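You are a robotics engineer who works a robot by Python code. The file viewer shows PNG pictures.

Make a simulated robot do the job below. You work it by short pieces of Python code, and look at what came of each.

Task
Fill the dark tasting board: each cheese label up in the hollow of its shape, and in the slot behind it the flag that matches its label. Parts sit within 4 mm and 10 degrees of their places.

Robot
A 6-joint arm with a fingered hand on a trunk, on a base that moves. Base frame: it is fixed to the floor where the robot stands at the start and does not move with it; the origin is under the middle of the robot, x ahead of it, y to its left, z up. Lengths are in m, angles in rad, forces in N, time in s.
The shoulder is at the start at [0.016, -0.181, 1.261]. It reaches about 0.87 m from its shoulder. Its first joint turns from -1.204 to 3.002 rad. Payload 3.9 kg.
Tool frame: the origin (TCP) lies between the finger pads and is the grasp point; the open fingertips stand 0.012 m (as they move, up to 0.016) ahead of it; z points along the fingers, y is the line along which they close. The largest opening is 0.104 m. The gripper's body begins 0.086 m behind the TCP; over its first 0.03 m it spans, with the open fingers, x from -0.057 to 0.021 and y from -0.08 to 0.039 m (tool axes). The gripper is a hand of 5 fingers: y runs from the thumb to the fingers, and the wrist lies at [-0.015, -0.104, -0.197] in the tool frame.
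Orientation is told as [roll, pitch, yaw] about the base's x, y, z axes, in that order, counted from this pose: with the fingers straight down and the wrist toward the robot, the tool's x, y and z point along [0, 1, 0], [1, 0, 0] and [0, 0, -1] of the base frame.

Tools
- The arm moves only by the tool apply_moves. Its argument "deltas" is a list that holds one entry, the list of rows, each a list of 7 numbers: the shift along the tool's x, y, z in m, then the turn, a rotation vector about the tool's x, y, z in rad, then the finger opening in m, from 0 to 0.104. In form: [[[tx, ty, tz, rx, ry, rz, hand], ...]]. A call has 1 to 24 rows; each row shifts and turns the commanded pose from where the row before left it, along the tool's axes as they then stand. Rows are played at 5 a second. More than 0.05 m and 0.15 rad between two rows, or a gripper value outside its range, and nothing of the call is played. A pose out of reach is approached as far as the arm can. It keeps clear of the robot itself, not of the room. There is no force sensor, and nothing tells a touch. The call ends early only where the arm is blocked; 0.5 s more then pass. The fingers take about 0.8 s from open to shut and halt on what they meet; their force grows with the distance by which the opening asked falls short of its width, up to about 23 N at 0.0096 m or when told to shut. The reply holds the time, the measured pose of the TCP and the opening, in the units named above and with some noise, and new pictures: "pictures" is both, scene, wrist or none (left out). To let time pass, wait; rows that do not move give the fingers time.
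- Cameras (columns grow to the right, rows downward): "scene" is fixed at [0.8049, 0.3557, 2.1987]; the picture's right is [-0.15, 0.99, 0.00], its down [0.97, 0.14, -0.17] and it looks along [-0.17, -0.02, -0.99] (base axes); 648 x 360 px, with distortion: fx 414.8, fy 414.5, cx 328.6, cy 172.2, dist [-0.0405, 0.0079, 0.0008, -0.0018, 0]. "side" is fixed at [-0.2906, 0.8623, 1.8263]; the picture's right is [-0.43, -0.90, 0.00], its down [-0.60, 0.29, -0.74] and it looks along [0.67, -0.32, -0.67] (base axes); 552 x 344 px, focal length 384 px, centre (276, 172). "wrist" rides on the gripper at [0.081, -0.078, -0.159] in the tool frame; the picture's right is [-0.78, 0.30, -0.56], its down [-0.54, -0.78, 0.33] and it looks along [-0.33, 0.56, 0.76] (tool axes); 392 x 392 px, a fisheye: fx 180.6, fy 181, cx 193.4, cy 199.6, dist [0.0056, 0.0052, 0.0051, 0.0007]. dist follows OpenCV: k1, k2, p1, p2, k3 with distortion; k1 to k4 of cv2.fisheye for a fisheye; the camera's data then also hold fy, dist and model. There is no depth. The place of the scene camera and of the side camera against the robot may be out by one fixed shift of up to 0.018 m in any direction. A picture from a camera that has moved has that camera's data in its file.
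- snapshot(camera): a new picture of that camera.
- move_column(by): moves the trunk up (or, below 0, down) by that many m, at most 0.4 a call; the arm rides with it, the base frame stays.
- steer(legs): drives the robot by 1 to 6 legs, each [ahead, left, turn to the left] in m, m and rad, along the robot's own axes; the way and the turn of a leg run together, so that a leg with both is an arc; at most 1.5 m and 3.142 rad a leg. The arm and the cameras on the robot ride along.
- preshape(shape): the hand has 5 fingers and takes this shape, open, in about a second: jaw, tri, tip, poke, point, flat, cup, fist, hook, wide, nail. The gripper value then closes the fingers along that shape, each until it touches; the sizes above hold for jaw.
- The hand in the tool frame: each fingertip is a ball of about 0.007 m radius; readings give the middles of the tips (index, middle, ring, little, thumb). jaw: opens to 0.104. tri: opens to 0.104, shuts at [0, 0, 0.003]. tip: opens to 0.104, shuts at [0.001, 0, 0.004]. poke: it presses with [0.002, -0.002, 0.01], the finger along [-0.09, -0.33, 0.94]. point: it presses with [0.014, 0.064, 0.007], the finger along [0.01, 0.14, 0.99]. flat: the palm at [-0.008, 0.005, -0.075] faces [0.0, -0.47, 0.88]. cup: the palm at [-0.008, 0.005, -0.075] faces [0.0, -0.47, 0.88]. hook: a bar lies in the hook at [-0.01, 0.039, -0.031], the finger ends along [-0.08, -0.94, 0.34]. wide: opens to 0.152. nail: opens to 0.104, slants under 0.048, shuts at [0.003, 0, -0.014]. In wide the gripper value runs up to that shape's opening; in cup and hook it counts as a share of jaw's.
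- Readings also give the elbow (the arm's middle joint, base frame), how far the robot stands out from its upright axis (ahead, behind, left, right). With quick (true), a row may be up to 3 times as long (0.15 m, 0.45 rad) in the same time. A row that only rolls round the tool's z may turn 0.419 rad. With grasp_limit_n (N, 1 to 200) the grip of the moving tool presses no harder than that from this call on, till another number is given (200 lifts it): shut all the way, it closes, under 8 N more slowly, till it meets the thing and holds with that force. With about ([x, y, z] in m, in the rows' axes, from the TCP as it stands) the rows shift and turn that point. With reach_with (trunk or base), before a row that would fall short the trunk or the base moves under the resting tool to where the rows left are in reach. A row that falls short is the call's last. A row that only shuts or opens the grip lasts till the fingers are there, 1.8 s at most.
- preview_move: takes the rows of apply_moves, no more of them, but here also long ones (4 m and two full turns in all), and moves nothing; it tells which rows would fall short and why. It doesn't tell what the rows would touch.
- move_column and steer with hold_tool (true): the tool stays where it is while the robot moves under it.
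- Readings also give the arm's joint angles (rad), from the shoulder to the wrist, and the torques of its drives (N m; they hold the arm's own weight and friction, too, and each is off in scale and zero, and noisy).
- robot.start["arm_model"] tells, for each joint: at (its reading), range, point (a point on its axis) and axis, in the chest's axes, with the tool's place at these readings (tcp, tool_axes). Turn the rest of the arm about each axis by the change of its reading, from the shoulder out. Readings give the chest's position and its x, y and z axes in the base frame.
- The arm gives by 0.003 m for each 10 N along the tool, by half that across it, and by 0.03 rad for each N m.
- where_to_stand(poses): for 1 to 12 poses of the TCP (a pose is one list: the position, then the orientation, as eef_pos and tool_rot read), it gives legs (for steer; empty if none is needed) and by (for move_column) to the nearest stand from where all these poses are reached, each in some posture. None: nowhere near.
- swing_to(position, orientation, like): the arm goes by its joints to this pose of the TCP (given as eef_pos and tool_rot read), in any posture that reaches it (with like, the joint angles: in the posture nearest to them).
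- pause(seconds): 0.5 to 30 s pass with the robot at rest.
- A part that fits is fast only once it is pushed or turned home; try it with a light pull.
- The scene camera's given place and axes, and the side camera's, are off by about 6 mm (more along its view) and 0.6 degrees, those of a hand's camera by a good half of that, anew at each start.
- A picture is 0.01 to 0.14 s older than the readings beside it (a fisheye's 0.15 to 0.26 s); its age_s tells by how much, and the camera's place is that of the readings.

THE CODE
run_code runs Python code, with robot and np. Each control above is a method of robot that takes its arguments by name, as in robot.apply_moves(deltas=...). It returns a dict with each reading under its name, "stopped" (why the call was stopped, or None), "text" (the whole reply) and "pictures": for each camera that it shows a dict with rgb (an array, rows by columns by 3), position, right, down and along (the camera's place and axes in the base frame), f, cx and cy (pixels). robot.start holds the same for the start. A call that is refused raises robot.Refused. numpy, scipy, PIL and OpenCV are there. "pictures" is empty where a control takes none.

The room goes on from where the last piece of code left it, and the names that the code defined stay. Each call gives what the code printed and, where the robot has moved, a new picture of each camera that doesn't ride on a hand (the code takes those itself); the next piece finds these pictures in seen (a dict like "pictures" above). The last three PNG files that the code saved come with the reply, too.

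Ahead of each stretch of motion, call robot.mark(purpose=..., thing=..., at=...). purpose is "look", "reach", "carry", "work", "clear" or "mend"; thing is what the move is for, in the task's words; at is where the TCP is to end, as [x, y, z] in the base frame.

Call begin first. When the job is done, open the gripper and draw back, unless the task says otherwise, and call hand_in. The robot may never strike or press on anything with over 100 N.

Request:
begin()

```text
The code runs in /workdir/runs/start0.
time_s: 0.0
eef_pos: [0.447, -0.3936, 1.0653]
tool_rot: [0.001, -0.001, 0.0]
gripper_width: 0.1036
shape: jaw
fingertips: [[0.0063, 0.0577, 0.0036], [-0.0109, 0.0588, 0.004], [-0.0285, 0.059, -0.0003], [-0.0434, 0.0564, -0.019], [0.0003, -0.0588, 0.0019]]
joint angles: [0.098, 1.346, 0.0, 2.194, 1.049, -1.236, 0.646]
joint torques: [8.5, 12.7, 0.66, 1.65, -1.16, 0.64, -0.05]
elbow: [0.0526, -0.5049, 1.1864]
trunk travel left (down, up): [-0.365, 0.092]
robot x, y, heading: [0.0004, 0.0002, 0.0]
stands out: [0.522, 0.284, 0.284, 0.584]
chest position: [-0.023, -0.0045, 1.2613]
chest axes: [[0.9997, 0.0001, -0.0242], [0.0, 1.0, 0.0038], [0.0242, -0.0038, 0.9997]]
at 0 s; pictures: scene, side
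```

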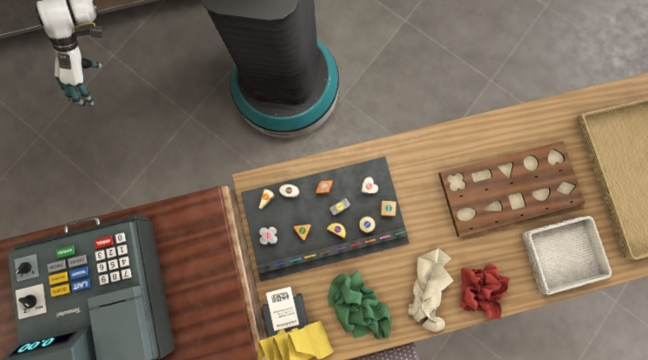

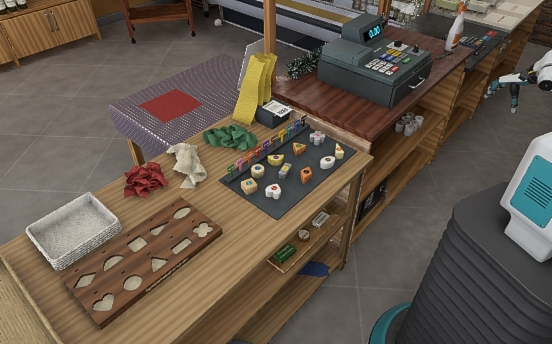

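```python
import os, json
from PIL import Image
print(os.getcwd())
print(robot.start.keys())
print(robot.start['text'])
print(robot.start['arm_model'])
for k,v in robot.start['pictures'].items():
    print(k,{a:(b if a!='rgb' else b.shape) for a,b in v.items()})
def up(rgb, box, s, name):
    im=Image.fromarray(rgb.astype(np.uint8)).crop(box)
    im=im.resize((int(im.width*s),int(im.height*s)),Image.LANCZOS)
    im.save(name)
P=robot.start['pictures']
up(P['scene']['rgb'],(230,140,420,290),6,'a.png')
up(P['scene']['rgb'],(425,125,605,250),6,'b.png')
up(P['side']['rgb'],(200,100,380,230),6,'c.png')
```

```text
/workdir/runs/start0
dict_keys(['stopped', 'text', 'time_s', 'eef_pos', 'tool_rot', 'gripper_width', 'shape', 'fingertips', 'joint angles', 'joint torques', 'elbow', 'trunk travel left (down, up)', 'robot x, y, heading', 'stands out', 'chest position', 'chest axes', 'pictures', 'arm_model'])
time_s: 0.0
eef_pos: [0.447, -0.3936, 1.0653]
tool_rot: [0.001, -0.001, 0.0]
gripper_width: 0.1036
shape: jaw
fingertips: [[0.0063, 0.0577, 0.0036], [-0.0109, 0.0588, 0.004], [-0.0285, 0.059, -0.0003], [-0.0434, 0.0564, -0.019], [0.0003, -0.0588, 0.0019]]
joint angles: [0.098, 1.346, 0.0, 2.194, 1.049, -1.236, 0.646]
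joint torques: [8.5, 12.7, 0.66, 1.65, -1.16, 0.64, -0.05]
elbow: [0.0526, -0.5049, 1.1864]
trunk travel left (down, up): [-0.365, 0.092]
robot x, y, heading: [0.0004, 0.0002, 0.0]
stands out: [0.522, 0.284, 0.284, 0.584]
chest position: [-0.023, -0.0045, 1.2613]
chest axes: [[0.9997, 0.0001, -0.0242], [0.0, 1.0, 0.0038], [0.0242, -0.0038, 0.9997]]
{'at': [0.09721, 1.34478, 0.0, 2.1937, 1.04912, -1.23534, 0.64525], 'range': [[-1.15192, 2.96706], [-0.40143, 2.56563], [0.0, 0.0], [0.03491, 2.51327], [-2.86234, 2.86234], [-2.00713, 2.00713], [-3.00197, 3.00197]], 'point': [[0.0395, -0.1068, 0.0015], [0.0395, -0.1765, 0.0017], [0.0417, -0.2733, -0.02], [0.0765, -0.4993, -0.0679], [0.1715, -0.4677, -0.0515], [0.3646, -0.3996, 0.0146], [0.3987, -0.3999, -0.0285]], 'axis': [[-0.0001, -1.0, 0.0038], [-0.9953, -0.0003, -0.0973], [0.0, 0.0, 0.0], [-0.0949, -0.2203, 0.9708], [0.7957, 0.5692, 0.2069], [0.4713, -0.7965, 0.3787], [0.6211, -0.0051, -0.7837]], 'slides': [False, False, False, False, False, False, False], 'tcp': [0.4738, -0.3859, -0.1802], 'tool_axes': [[0.0, 1.0, -0.0065], [0.9997, 0.0002, 0.0243], [0.0243, -0.0065, -0.9997]]}
scene {'position': array([0.8049, 0.3557, 2.1987]), 'right': array([-0.1454,  0.9894,  0.    ]), 'down': array([ 0.9747,  0.1433, -0.1715]), 'along': array([-0.1697, -0.0249, -0.9852]), 'f': 414.8, 'cx': 328.6, 'cy': 172.2, 'fy': 414.5, 'dist': array([-0.0405,  0.0079,  0.0008, -0.0018,  0.    ]), 'model': 'radial', 'age_s': 0.057, 'rgb': (360, 648, 3)}
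wrist {'position': array([ 0.3689, -0.3133,  1.2222]), 'right': array([ 0.2963, -0.7763,  0.5563]), 'down': array([-0.7769, -0.5347, -0.3324]), 'along': array([ 0.5556, -0.3337, -0.7615]), 'f': 180.6, 'cx': 193.4, 'cy': 199.6, 'fy': 181.0, 'dist': array([0.0056, 0.0052, 0.0051, 0.0007]), 'model': 'fisheye', 'age_s': 0.238, 'rgb': (392, 392, 3)}
side {'position': array([-0.2906,  0.8623,  1.8263]), 'right': array([-0.4322, -0.9018,  0.    ]), 'down': array([-0.6027,  0.2889, -0.7438]), 'along': array([ 0.6708, -0.3215, -0.6684]), 'f': 384.4, 'cx': 276.0, 'cy': 172.0, 'age_s': 0.102, 'rgb': (344, 552, 3)}
at 0 s; pictures: a.png, b.png, c.png
```

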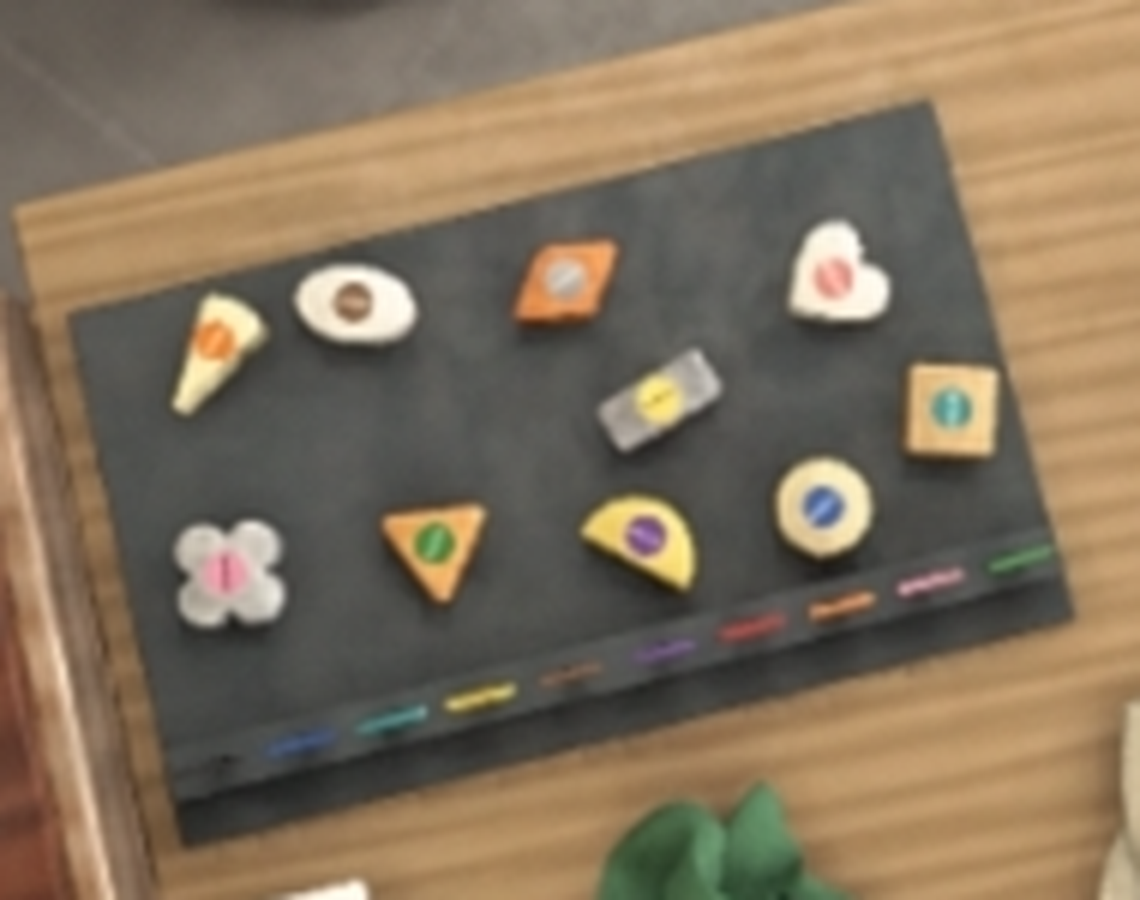

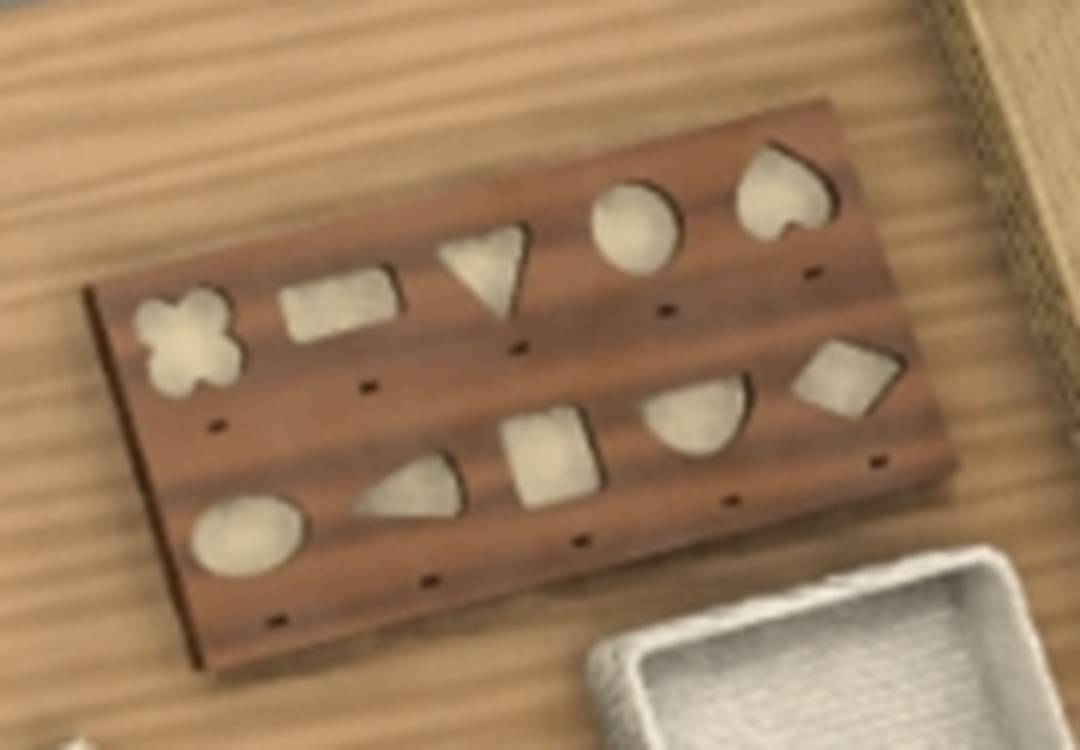

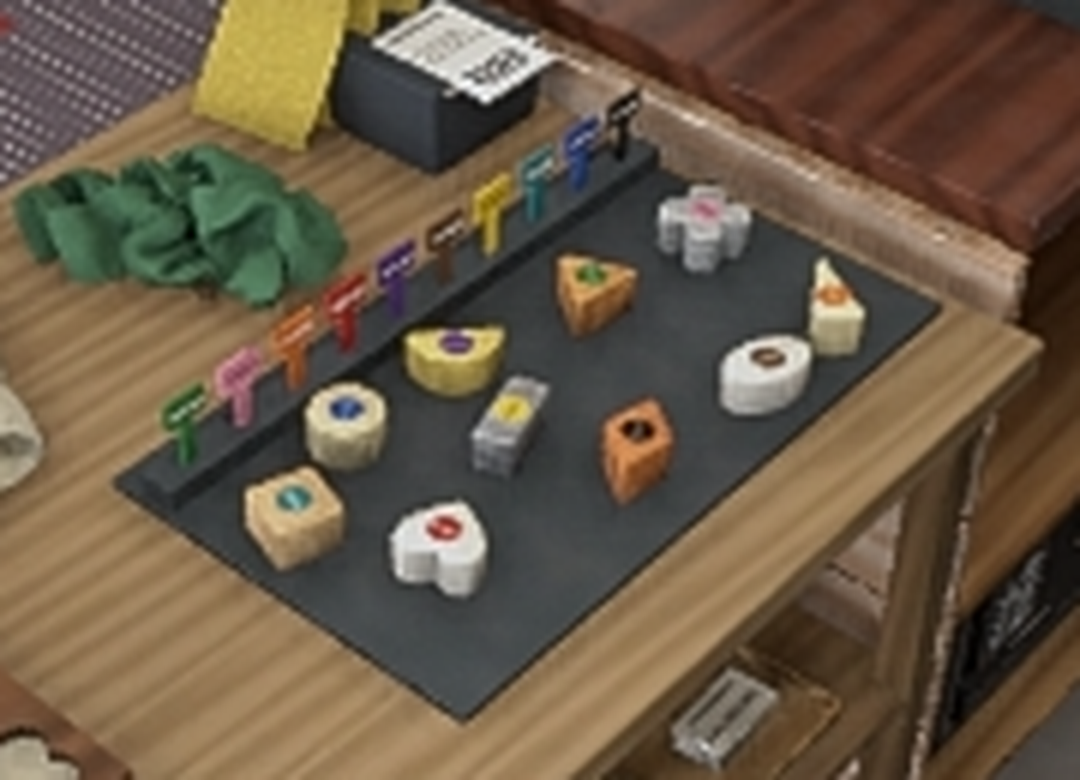

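```python
import cv2, time
def avg(cam,n=12):
    L=[]
    for i in range(n):
        r=robot.snapshot(camera=cam)
        L.append(r['pictures'][cam]['rgb'].astype(np.float32))
    p=dict(r['pictures'][cam]); p['rgb']=np.mean(L,0); p['std']=np.std(L,0).mean()
    return p
S0=avg('scene'); D0=avg('side'); W0=avg('wrist',3)
print(S0['std'],D0['std'],W0['std'])
up(S0['rgb'],(0,0,648,360),2.5,'a.png')
up(D0['rgb'],(0,0,552,344),3,'b.png')
up(W0['rgb'],(0,0,392,392),2.5,'c.png')
print(robot.snapshot(camera='scene')['text'])
```

```text
0.7161222 0.716719 2.310344
taken
at 0 s; pictures: a.png, b.png, c.png
```

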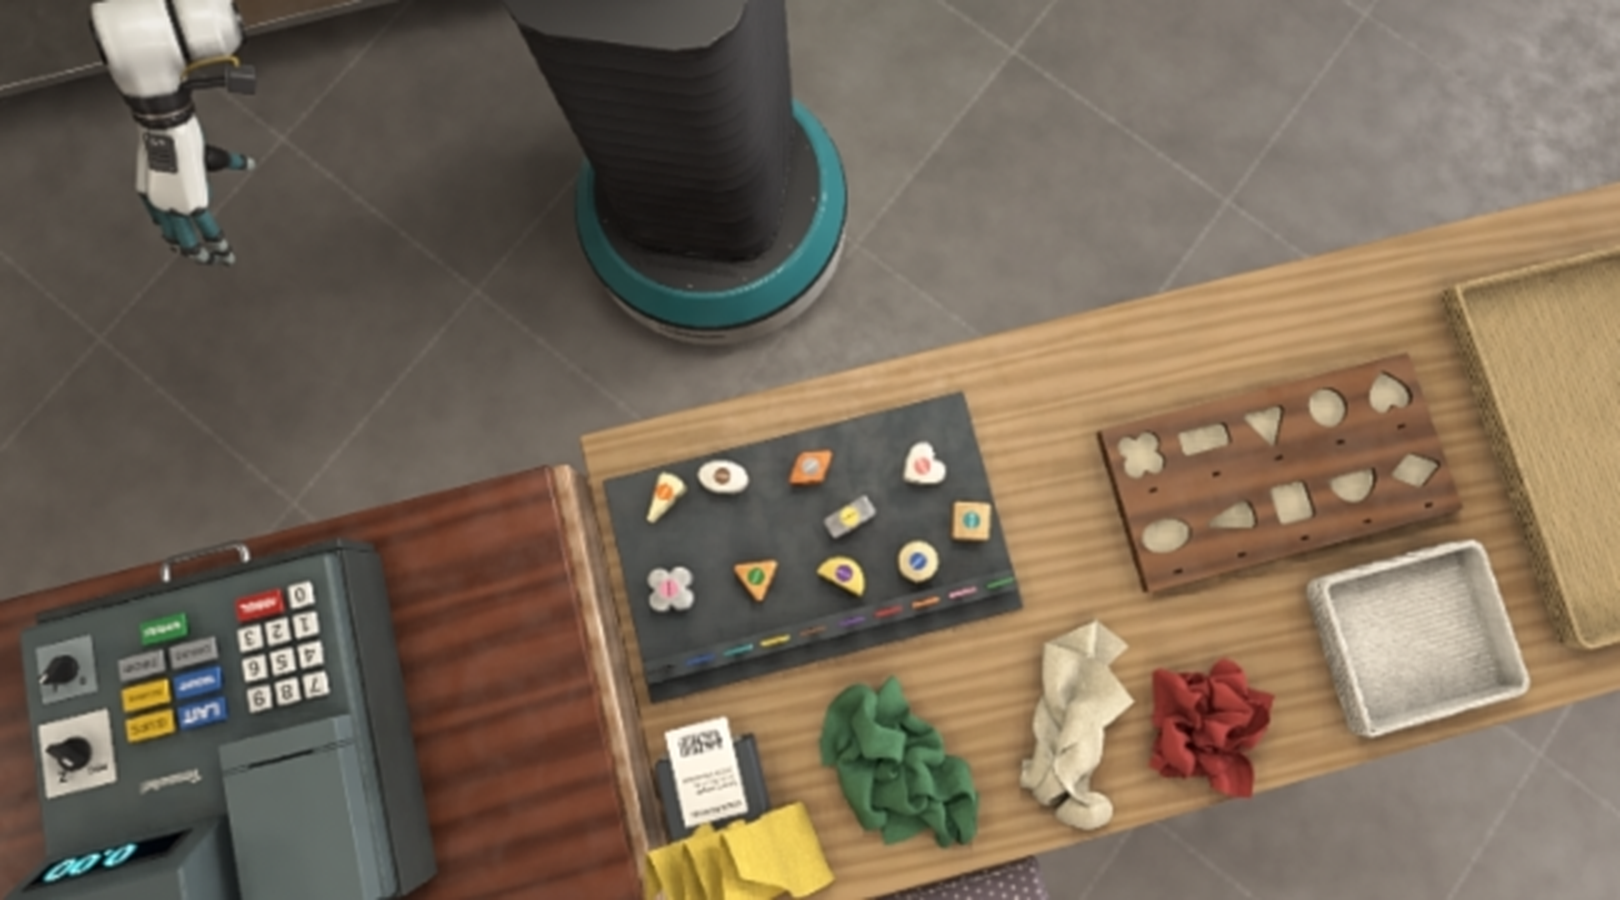

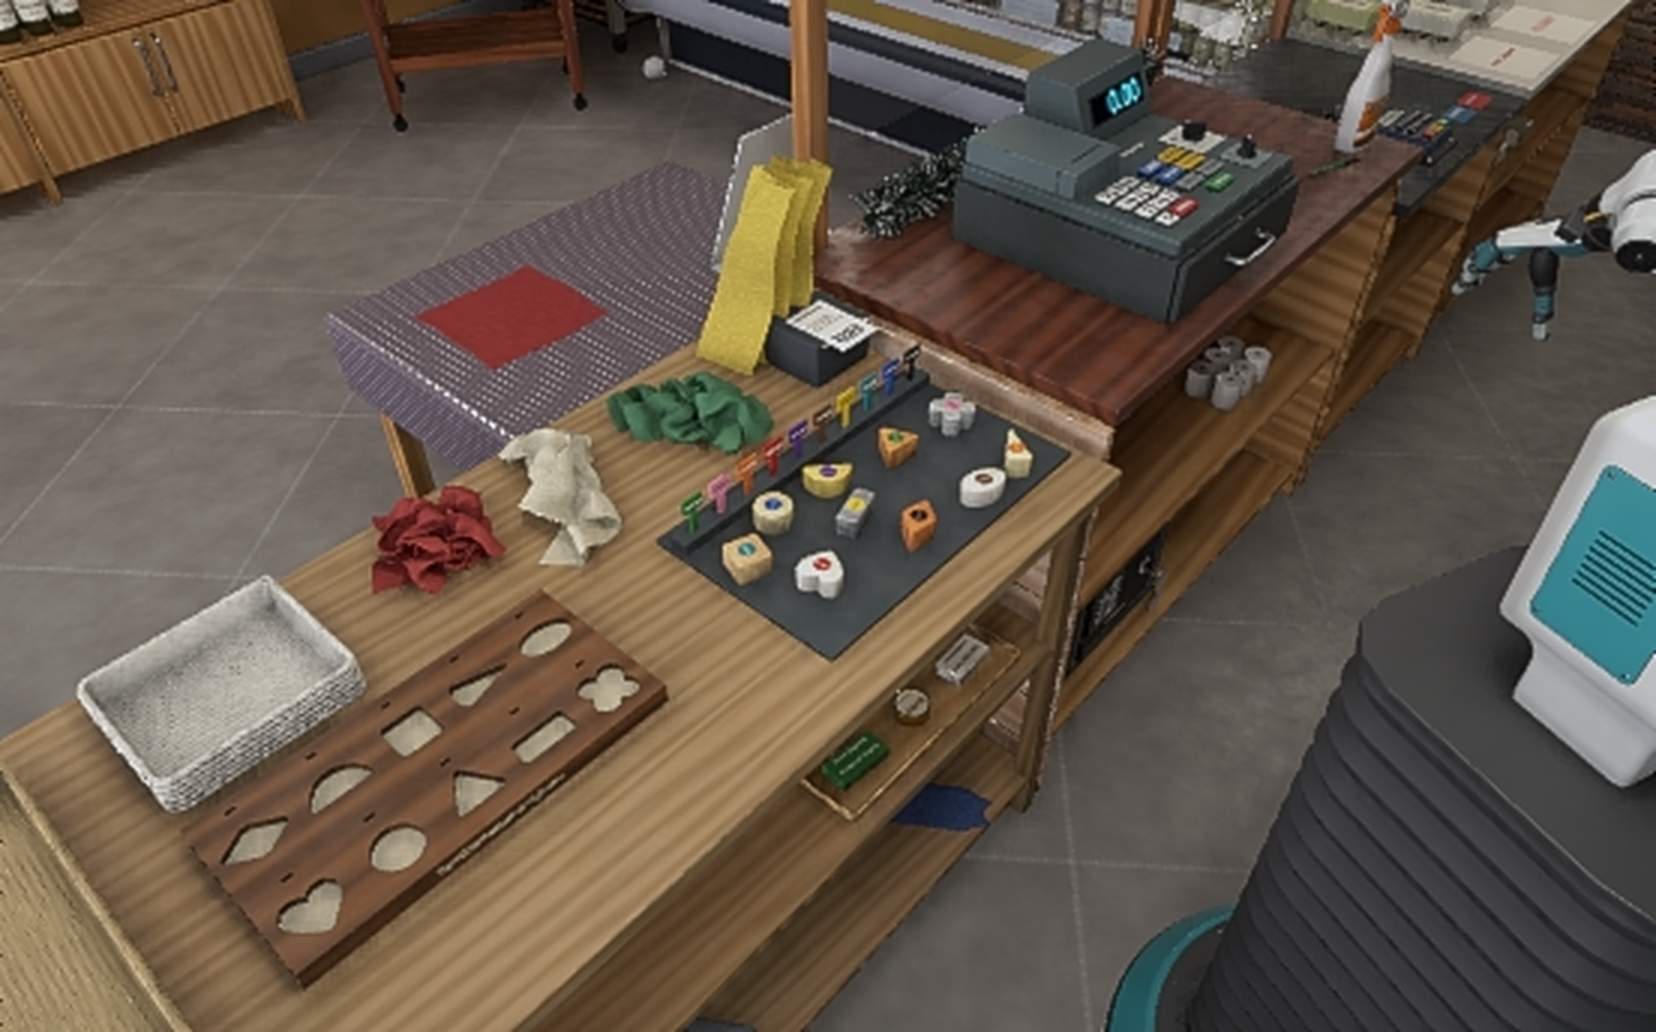

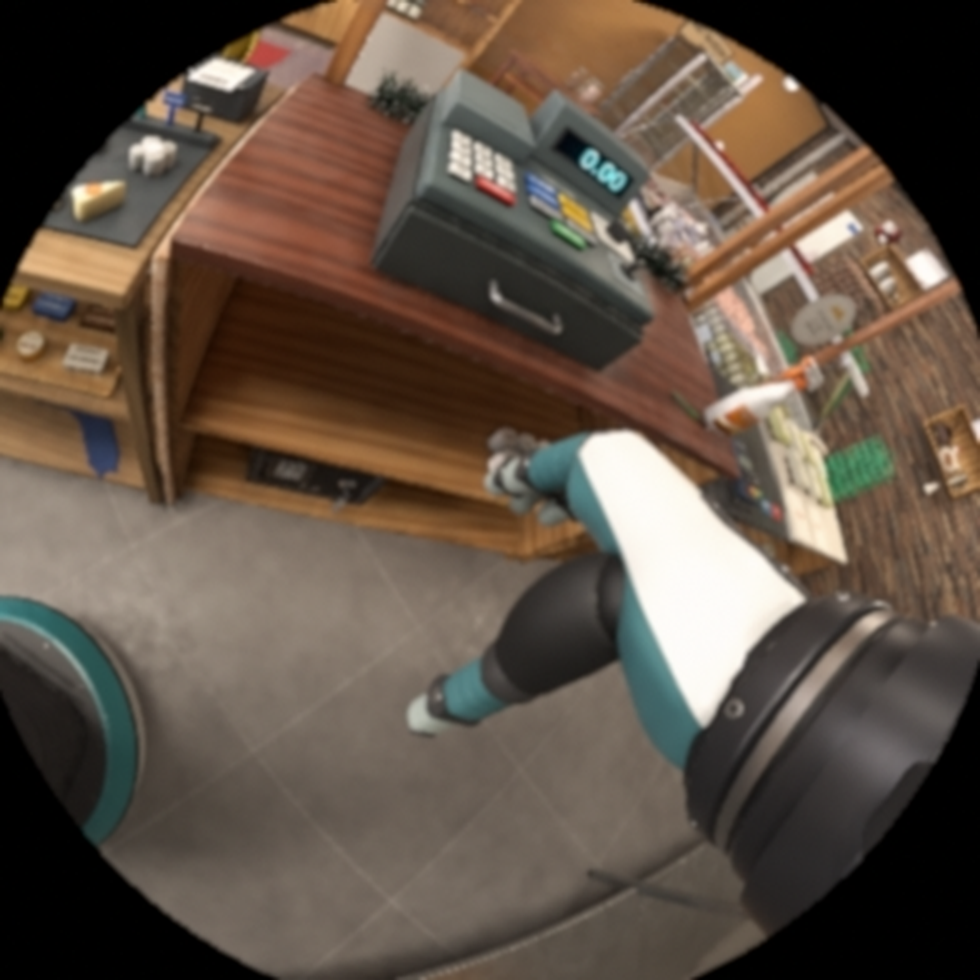

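```python
from scipy.spatial.transform import Rotation as Rot
from scipy.optimize import least_squares
from PIL import ImageDraw
np.set_printoptions(precision=4,suppress=True,linewidth=160)
def camR(p):
    R=np.stack([p['right'],p['down'],p['along']],1)
    U,_,V=np.linalg.svd(R); return U@V
def proj(p,X):
    X=np.atleast_2d(np.asarray(X,float))
    Y=(X-p['position'])@camR(p)
    fx=p['f']; fy=p.get('fy',fx); m=p.get('model')
    if m=='fisheye':
        r=np.hypot(Y[:,0],Y[:,1]); th=np.arctan2(r,Y[:,2]); k=p['dist']
        td=th*(1+k[0]*th**2+k[1]*th**4+k[2]*th**6+k[3]*th**8)
        s=td/np.maximum(r,1e-12); x=Y[:,0]*s; y=Y[:,1]*s
    else:
        x=Y[:,0]/Y[:,2]; y=Y[:,1]/Y[:,2]
        if m=='radial':
            k1,k2,p1,p2,k3=p['dist']; r2=x*x+y*y; g=1+k1*r2+k2*r2**2+k3*r2**3
            x,y=x*g+2*p1*x*y+p2*(r2+2*x*x), y*g+p1*(r2+2*y*y)+2*p2*x*y
    return np.stack([fx*x+p['cx'],fy*y+p['cy']],1)
def ray(p,uv):
    uv=np.atleast_2d(np.asarray(uv,float))
    fx=p['f']; fy=p.get('fy',fx); m=p.get('model')
    x=(uv[:,0]-p['cx'])/fx; y=(uv[:,1]-p['cy'])/fy
    if m=='fisheye':
        td=np.hypot(x,y); th=td.copy(); k=p['dist']
        for i in range(30): th=td/(1+k[0]*th**2+k[1]*th**4+k[2]*th**6+k[3]*th**8)
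        s=np.sin(th)/np.maximum(td,1e-12); d=np.stack([x*s,y*s,np.cos(th)],1)
    else:
        if m=='radial':
            k1,k2,p1,p2,k3=p['dist']; x0,y0=x.copy(),y.copy()
            for i in range(20):
                r2=x*x+y*y; g=1+k1*r2+k2*r2**2+k3*r2**3
                x,y=(x0-2*p1*x*y-p2*(r2+2*x*x))/g,(y0-p1*(r2+2*y*y)-2*p2*x*y)/g
        d=np.stack([x,y,np.ones_like(x)],1); d/=np.linalg.norm(d,axis=1)[:,None]
    return d@camR(p).T
def onz(p,uv,z):
    d=ray(p,uv); t=(z-p['position'][2])/d[:,2]; return p['position']+d*t[:,None]
def tri(obs):
    A=np.zeros((3,3)); b=np.zeros(3)
    for p,uv in obs:
        d=ray(p,uv)[0]; M=np.eye(3)-np.outer(d,d); A+=M; b+=M@p['position']
    X=np.linalg.solve(A,b)
    return X,[ (proj(p,X)[0]-uv) for p,uv in obs]
# from 6x crops
def c2p(x,y,x0,y0,s): return np.array([x0+(x+0.5)/s-0.5,y0+(y+0.5)/s-0.5])
lab={'wedge':((214,340),(832,294)),'oval':((352,301),(768,356)),'diamond':((565,279),(636,430)),'heart':((832,277),(443,527)),'rect':((659,399),(512,408)),'square':((952,408),(293,498)),'clover':((226,573),(706,208)),'tri':((434,543),(591,272)),'half':((646,537),(456,342)),'round':((822,506),(346,408)),
'sl1':((69,317),(942,304)),'sl2':((930,98),(464,721)),'sl3':((1075,617),(113,485))}
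for k,(a,b) in lab.items():
    print(k,*tri([(S0,c2p(*a,230,140,6)),(D0,c2p(*b,200,100,6))]))
up(D0['rgb'],(50,185,230,335),7,'a.png')
up(D0['rgb'],(215,105,320,195),11,'b.png')
up(S0['rgb'],(430,130,600,245),8,'c.png')
```

```text
wedge [0.6817 0.1285 0.8773] [array([-1.247 , -0.9558]), array([-1.2765,  0.1454])]
oval [0.6497 0.1972 0.8732] [array([-1.3388, -1.0088]), array([-1.4068,  0.1272])]
diamond [0.6218 0.3089 0.8754] [array([-1.2675, -0.9066]), array([-1.3558,  0.0706])]
heart [0.5996 0.4511 0.8715] [array([-1.2363, -0.8042]), array([-1.3357,  0.0037])]
rect [0.6778 0.3673 0.8716] [array([-1.48  , -1.0083]), array([-1.5225,  0.029 ])]
square [0.6604 0.5228 0.8729] [array([-1.4904, -0.9083]), array([-1.5387, -0.054 ])]
clover [0.8021 0.155  0.8762] [array([-1.4383, -1.0571]), array([-1.3619,  0.1139])]
tri [0.7709 0.2613 0.8782] [array([-1.3543, -0.9592]), array([-1.3099,  0.0602])]
half [0.7513 0.3709 0.8718] [array([-1.4699, -0.9868]), array([-1.4408,  0.0064])]
round [0.722  0.4611 0.8725] [array([-1.4261, -0.9053]), array([-1.4188, -0.0346])]
sl1 [0.6769 0.0403 0.8415] [array([-1.4902, -1.1774]), array([-1.5407,  0.2149])]
sl2 [0.4854 0.4938 0.8372] [array([-1.5358, -0.9972]), array([-1.8141,  0.0088])]
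sl3 [0.7591 0.607  0.8346] [array([-1.7313, -0.9935]), array([-1.6937, -0.1356])]
at 0 s; pictures: a.png, b.png, c.png
```

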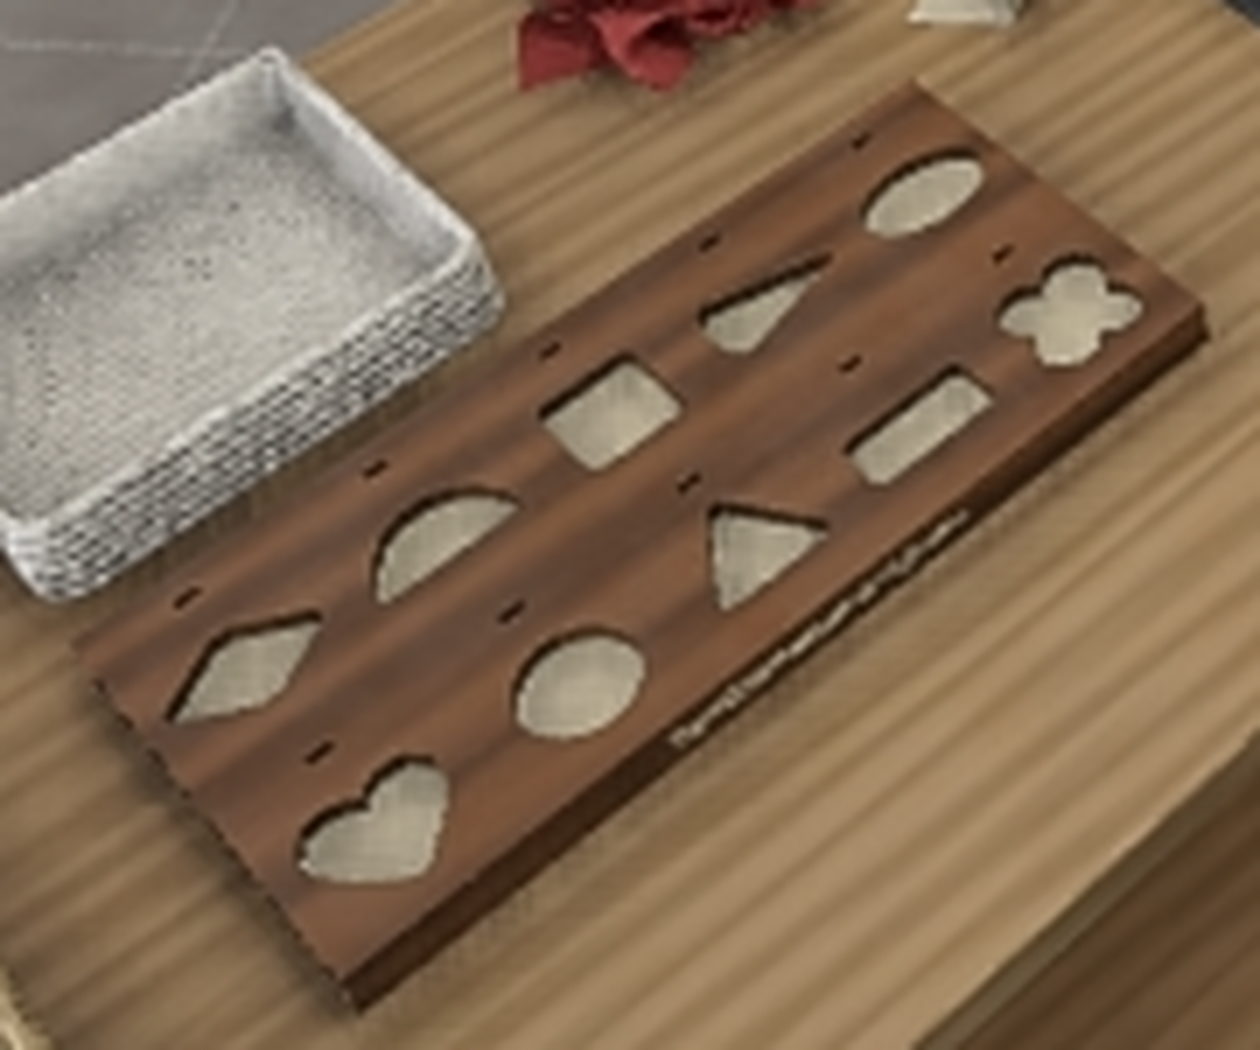

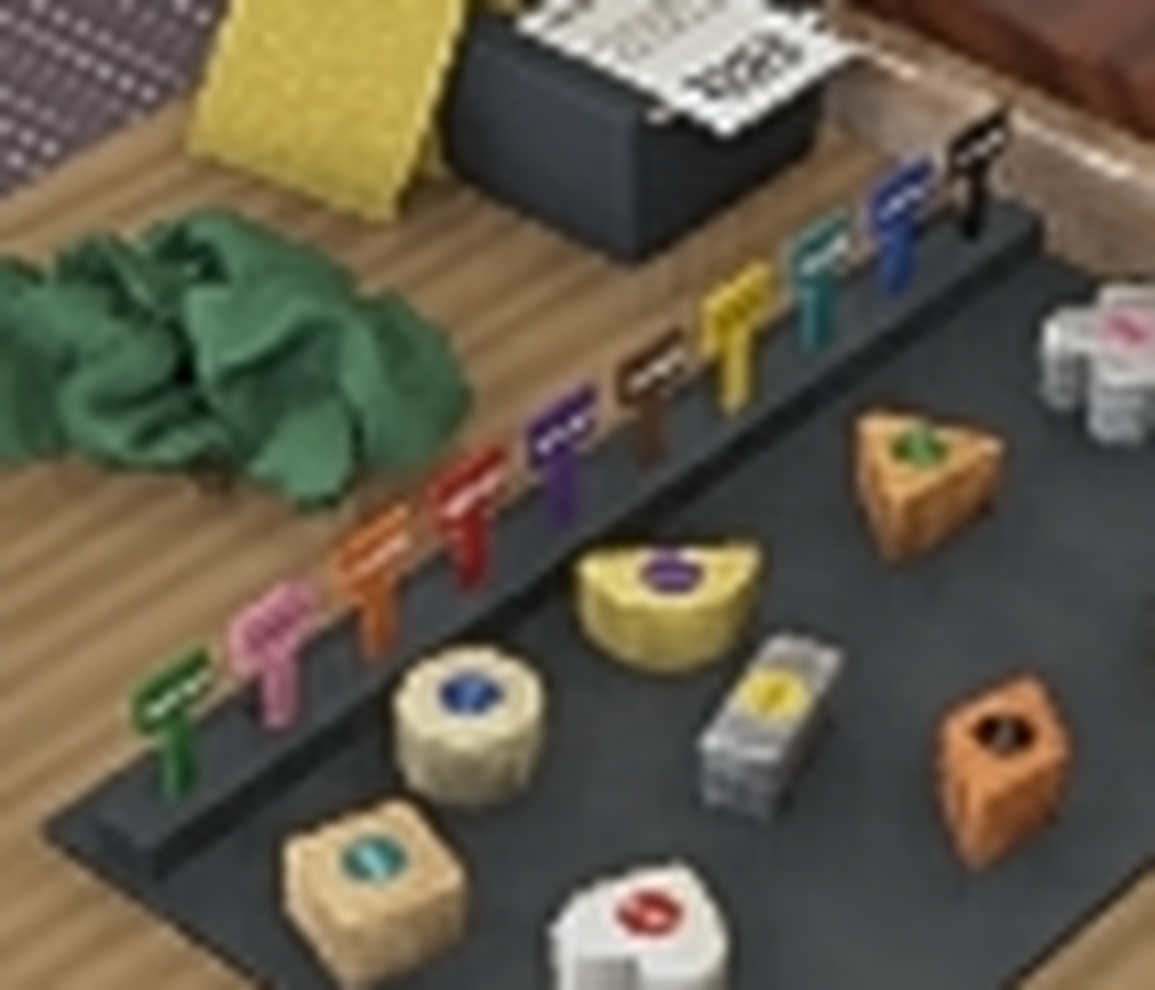

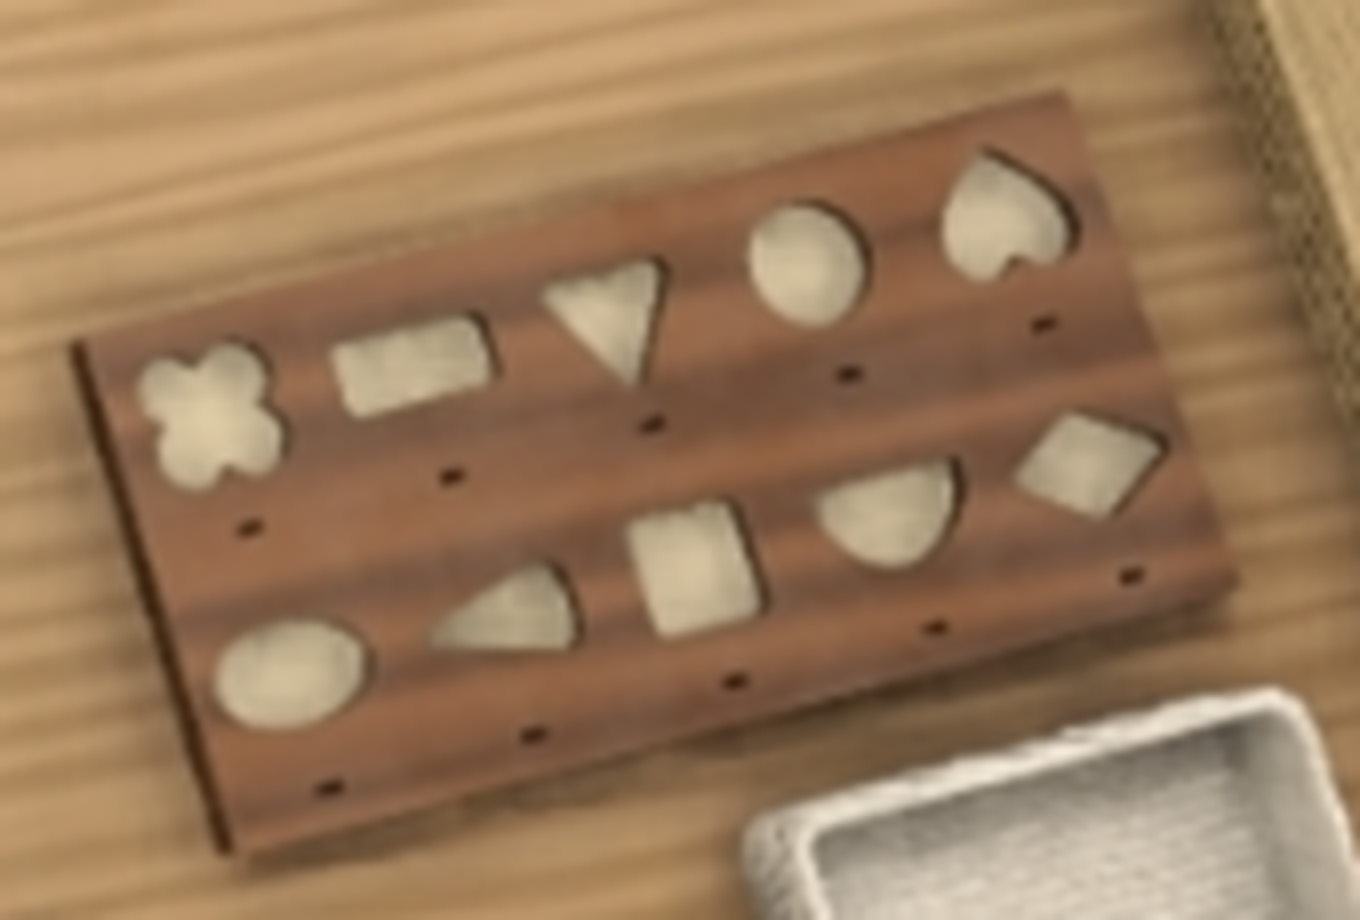

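```python
slots_px={'clover':((250,528),(1002,254)),'rect':((452,476),(850,363)),'tri':((652,425),(688,483)),'round':((849,374),(511,612)),'heart':((1043,324),(318,753)),
'oval':((329,788),(860,141)),'wedge':((534,735),(709,242)),'square':((735,681),(549,350)),'half':((934,628),(375,468)),'diamond':((1131,576),(187,598)),
'c1':((84,338),(1201,302)),'c2':((1063,88),(350,979)),'c3':((1241,580),(72,645)),'c4':((232,856),(917,79))}
SL={}
for k,(a,b) in slots_px.items():
    X,e=tri([(S0,c2p(*a,430,130,8)),(D0,c2p(*b,50,185,7))]); SL[k]=X
    print(k,X,e)
def ortho(p,z,c,ang,w,h,res=0.0005):
    # image: up = forward (ang), right = -left
    f=np.array([np.cos(ang),np.sin(ang),0]); l=np.array([-np.sin(ang),np.cos(ang),0])
    W=int(w/res);H=int(h/res)
    u,v=np.meshgrid(np.arange(W),np.arange(H))
    X=np.array([c[0],c[1],z])+((H/2-v)*res)[...,None]*f+((W/2-u)*res)[...,None]*l
    uv=proj(p,X.reshape(-1,3)).reshape(H,W,2).astype(np.float32)
    im=cv2.remap(p['rgb'].astype(np.float32),uv[...,0],uv[...,1],cv2.INTER_CUBIC)
    return np.clip(im,0,255).astype(np.uint8)
d=SL['heart']-SL['clover']; print(np.degrees(np.arctan2(d[1],d[0]))-90, np.linalg.norm(d))
Image.fromarray(ortho(S0,0.86,(0.6,0.6),np.radians(23),1.4,0.8,0.001)).save('a.png')
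Image.fromarray(ortho(D0,0.86,(0.6,0.6),np.radians(23),1.4,0.8,0.001)).save('b.png')
```

```text
clover [0.5857 0.7544 0.8581] [array([-1.7824, -0.875 ]), array([-1.9235, -0.1689])]
rect [0.5525 0.8352 0.8583] [array([-1.8078, -0.8051]), array([-1.9952, -0.1938])]
tri [0.5191 0.9159 0.8572] [array([-2.0348, -0.8151]), array([-2.3067, -0.2359])]
round [0.4857 0.9966 0.8568] [array([-2.1454, -0.7619]), array([-2.5094, -0.2547])]
heart [0.4525 1.0774 0.8558] [array([-2.2348, -0.6936]), array([-2.7131, -0.2573])]
oval [0.6864 0.7962 0.8585] [array([-1.7408, -0.8293]), array([-1.7585, -0.2103])]
wedge [0.6533 0.8773 0.8581] [array([-1.8325, -0.7949]), array([-1.8936, -0.2431])]
square [0.6198 0.9574 0.8582] [array([-1.9835, -0.7766]), array([-2.1047, -0.279 ])]
half [0.5864 1.038  0.8576] [array([-2.1307, -0.7444]), array([-2.333, -0.307])]
diamond [0.5529 1.119  0.8559] [array([-2.4025, -0.7415]), array([-2.73  , -0.3427])]
c1 [0.5171 0.6793 0.8581] [array([-1.6384, -0.874 ]), array([-1.8586, -0.1015])]
c2 [0.3491 1.0794 0.8557] [array([-2.777 , -0.8325]), array([-3.6531, -0.2417])]
c3 [0.5482 1.1639 0.8575] [array([-2.57  , -0.7422]), array([-2.9566, -0.3689])]
c4 [0.7187 0.7598 0.8564] [array([-1.887 , -0.9405]), array([-1.87  , -0.2217])]
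22.41493012128906 0.3494643358430709
at 0 s; pictures: a.png, b.png
```

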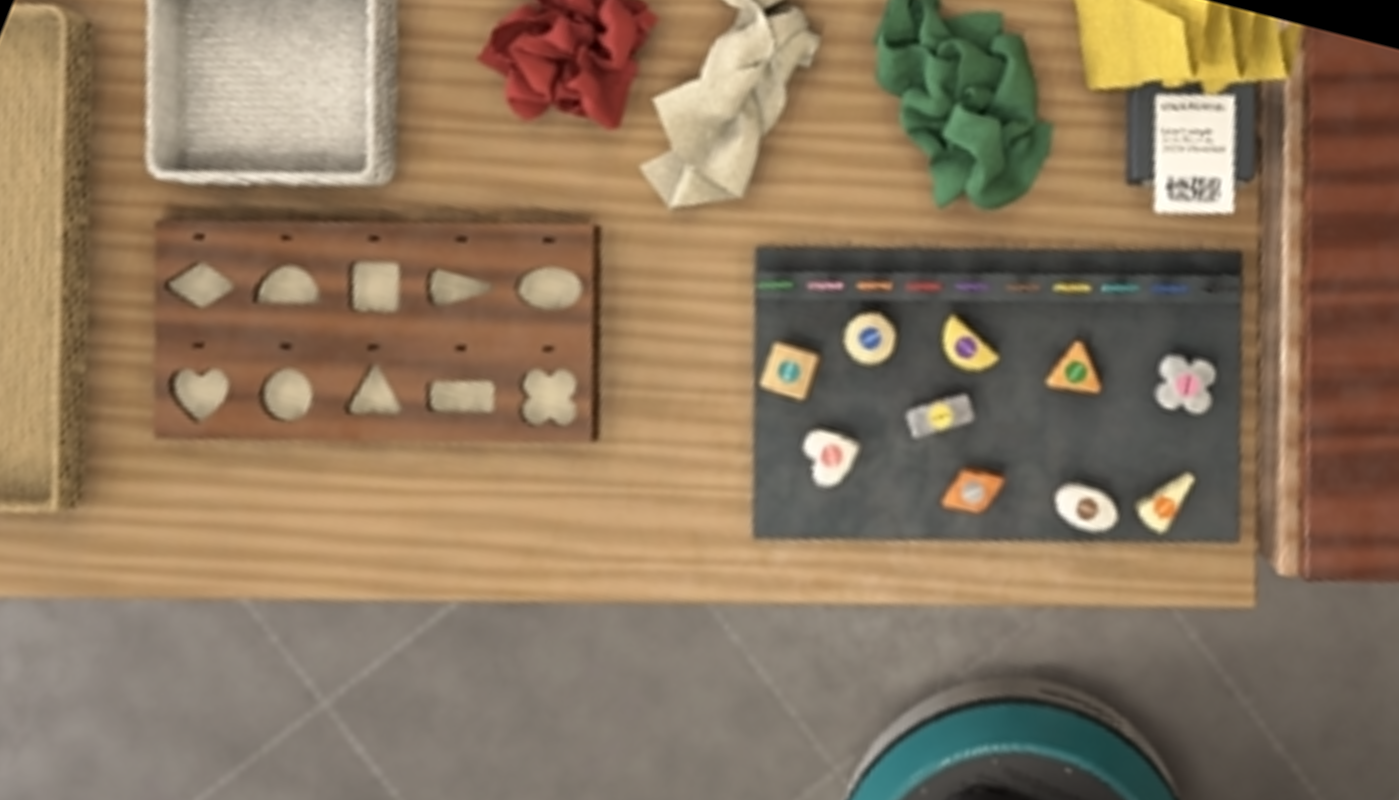

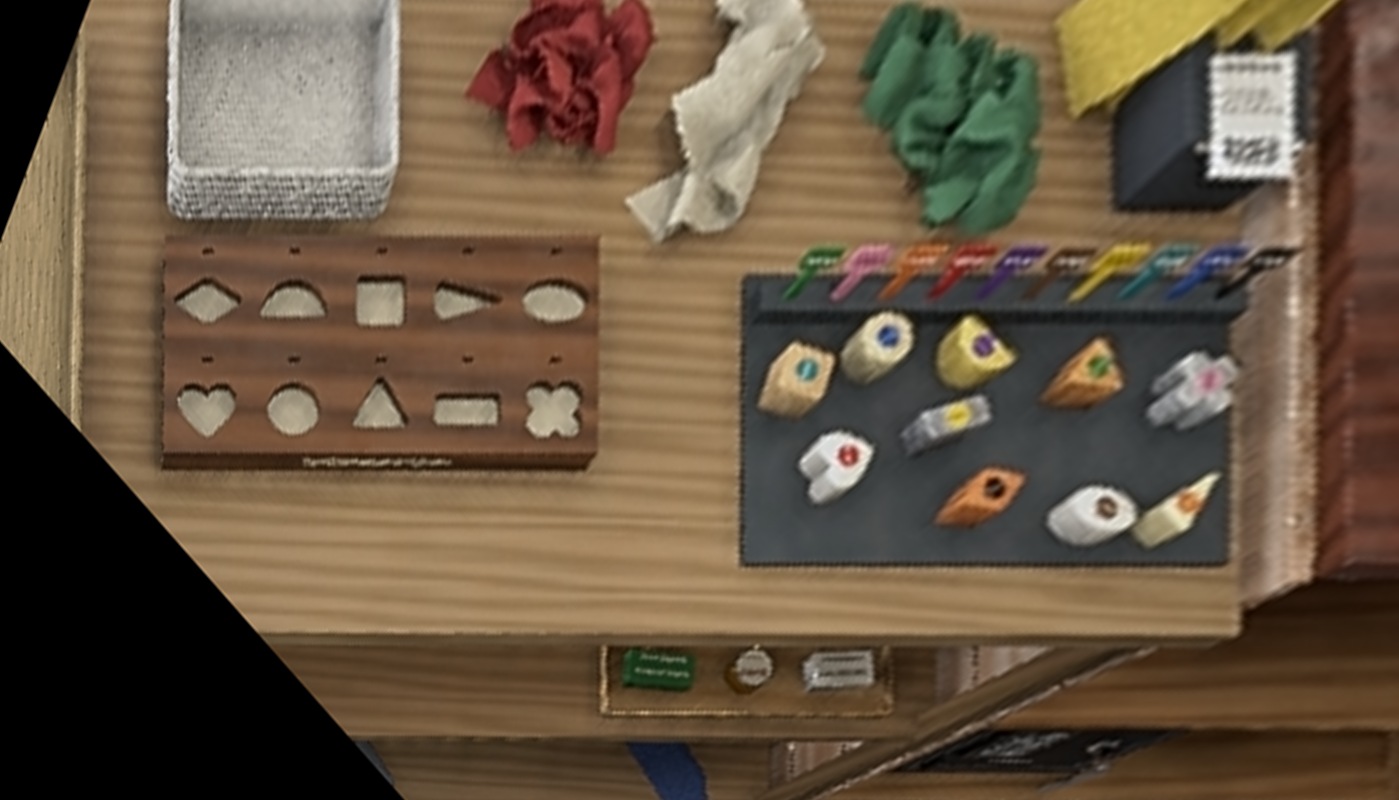

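```python
AM=robot.start['arm_model']
q0=np.array(AM['at']); PT=np.array(AM['point']); AX=np.array(AM['axis']); RG=np.array(AM['range'])
T0=np.eye(4); T0[:3,3]=AM['tcp']; ta=np.array(AM['tool_axes']).T; U,_,V=np.linalg.svd(ta); T0[:3,:3]=U@V
JI=[0,1,3,4,5,6]
def rv(v):
    v=np.asarray(v,float); th=np.linalg.norm(v)
    if th<1e-12: return np.eye(3)
    k=v/th; K=np.array([[0,-k[2],k[1]],[k[2],0,-k[0]],[-k[1],k[0],0]])
    return np.eye(3)+np.sin(th)*K+(1-np.cos(th))*K@K
AXn=np.array([a/np.linalg.norm(a) if np.linalg.norm(a)>0 else a for a in AX])
def fk(q,jac=False):
    R=np.eye(3); t=np.zeros(3); ps=[]; ax=[]
    for i in JI:
        ps.append(R@PT[i]+t); ax.append(R@AXn[i])
        Ri=rv(AXn[i]*(q[i]-q0[i])); ti=PT[i]-Ri@PT[i]
        t=R@ti+t; R=R@Ri
    p=R@T0[:3,3]+t; Rt=R@T0[:3,:3]
    if jac:
        ps=np.array(ps); ax=np.array(ax)
        return p,Rt,np.vstack([np.cross(ax,p-ps).T,ax.T]),ps
    return p,Rt
def logR(R): return Rot.from_matrix(R).as_rotvec()
def ik(p,R,q,it=60):
    q=np.array(q,float)
    for k in range(it):
        pp,RR,J,ps=fk(q,True)
        e=np.r_[p-pp,logR(R@RR.T)]
        if np.linalg.norm(e)<1e-5: break
        W=np.array([1,1,1,.3,.3,.3]); Jw=J*W[:,None]
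        dq=np.linalg.solve(Jw.T@Jw+1e-4*np.eye(6),Jw.T@(e*W))
        m=np.abs(dq).max()
        if m>0.3: dq*=0.3/m
        q[JI]+=dq; q=np.clip(q,RG[:,0],RG[:,1])
    return q,np.linalg.norm(e[:3])+0.3*np.linalg.norm(e[3:])
R0=np.array([[0,1,0],[1,0,0],[0,0,-1.]]).T
def Rrpy(rpy): return Rot.from_euler('xyz',rpy).as_matrix()@R0
def Rz(a): return rv([0,0,a])
TA=np.radians(22.5); RT=Rz(TA)
def t2b(x): return RT@np.asarray(x,float)
def b2t(x): return np.asarray(x,float)@RT
Rc0=np.array(robot.start['chest axes']).T; pc0=np.array(robot.start['chest position'])
p,R=fk(robot.start['joint angles']); print(Rc0@p+pc0, Rc0@R)
print(fk(np.zeros(7),True)[3], fk(np.zeros(7))[:2])
for k in SL: print(k,b2t(SL[k]))
CH={k:tri([(S0,c2p(*a,230,140,6)),(D0,c2p(*b,200,100,6))])[0] for k,(a,b) in lab.items()}
for k in CH: print(k,b2t(CH[k]))
fl_px={'black':((226,765),(975,145)),'blue':((300,742),(900,197)),'teal':((392,718),(820,252)),'yellow':((480,697),(738,308)),'brown':((572,673),(652,368)),'purple':((664,651),(560,428)),'red':((752,627),(468,489)),'orange':((841,604),(371,554)),'pink':((930,581),(273,622)),'green':((1022,558),(172,694))}
FL={k:tri([(S0,c2p(*a,230,140,6)),(D0,c2p(*b,215,105,11))])[0] for k,(a,b) in fl_px.items()}
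for k in FL: print(k,b2t(FL[k]))
```

```text
[ 0.4463 -0.3899  1.0688] [[ 0.0005  1.      0.0005]
 [ 1.     -0.0005 -0.0039]
 [-0.0039  0.0005 -1.    ]]
[[ 0.0395 -0.1068  0.0015]
 [ 0.0395 -0.1765  0.0017]
 [ 0.0695 -0.1778 -0.3292]
 [ 0.0397 -0.1781 -0.4262]
 [ 0.0398 -0.2407 -0.6321]
 [ 0.0398 -0.2409 -0.687 ]] (array([ 0.0045, -0.2266, -0.8525]), array([[ 0.    ,  0.7986, -0.6018],
       [ 1.    , -0.0023, -0.0031],
       [-0.0038, -0.6018, -0.7986]]))
clover [0.8298 0.4728 0.8581]
rect [0.83   0.5602 0.8583]
tri [0.83   0.6475 0.8572]
round [0.8301 0.7349 0.8568]
heart [0.8303 0.8223 0.8558]
oval [0.9389 0.4729 0.8585]
wedge [0.9393 0.5605 0.8581]
square [0.939  0.6473 0.8582]
half [0.939  0.7346 0.8576]
diamond [0.9391 0.8223 0.8559]
c1 [0.7377 0.4297 0.8581]
c2 [0.7356 0.8636 0.8557]
c3 [0.9519 0.8655 0.8575]
c4 [0.9547 0.427  0.8564]
wedge [ 0.679  -0.1422  0.8773]
oval [ 0.6757 -0.0664  0.8732]
diamond [0.6927 0.0474 0.8754]
heart [0.7266 0.1873 0.8715]
rect [0.7668 0.08   0.8716]
square [0.8102 0.2303 0.8729]
clover [ 0.8003 -0.1637  0.8762]
tri [ 0.8122 -0.0536  0.8782]
half [0.8361 0.0552 0.8718]
round [0.8435 0.1497 0.8725]
sl1 [ 0.6408 -0.2218  0.8415]
sl2 [0.6374 0.2704 0.8372]
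sl3 [0.9336 0.2703 0.8346]
black [ 0.8948 -0.1824  0.9063]
blue [ 0.895  -0.1419  0.9031]
teal [ 0.8945 -0.0938  0.9032]
yellow [ 0.8952 -0.0479  0.9021]
brown [0.8948 0.0004 0.9018]
purple [0.8955 0.0488 0.9019]
red [0.8951 0.0958 0.9023]
orange [0.8952 0.1434 0.902 ]
pink [0.8951 0.1908 0.9015]
green [0.8947 0.2393 0.9012]
at 0 s; pictures: none, as the robot has not moved
```

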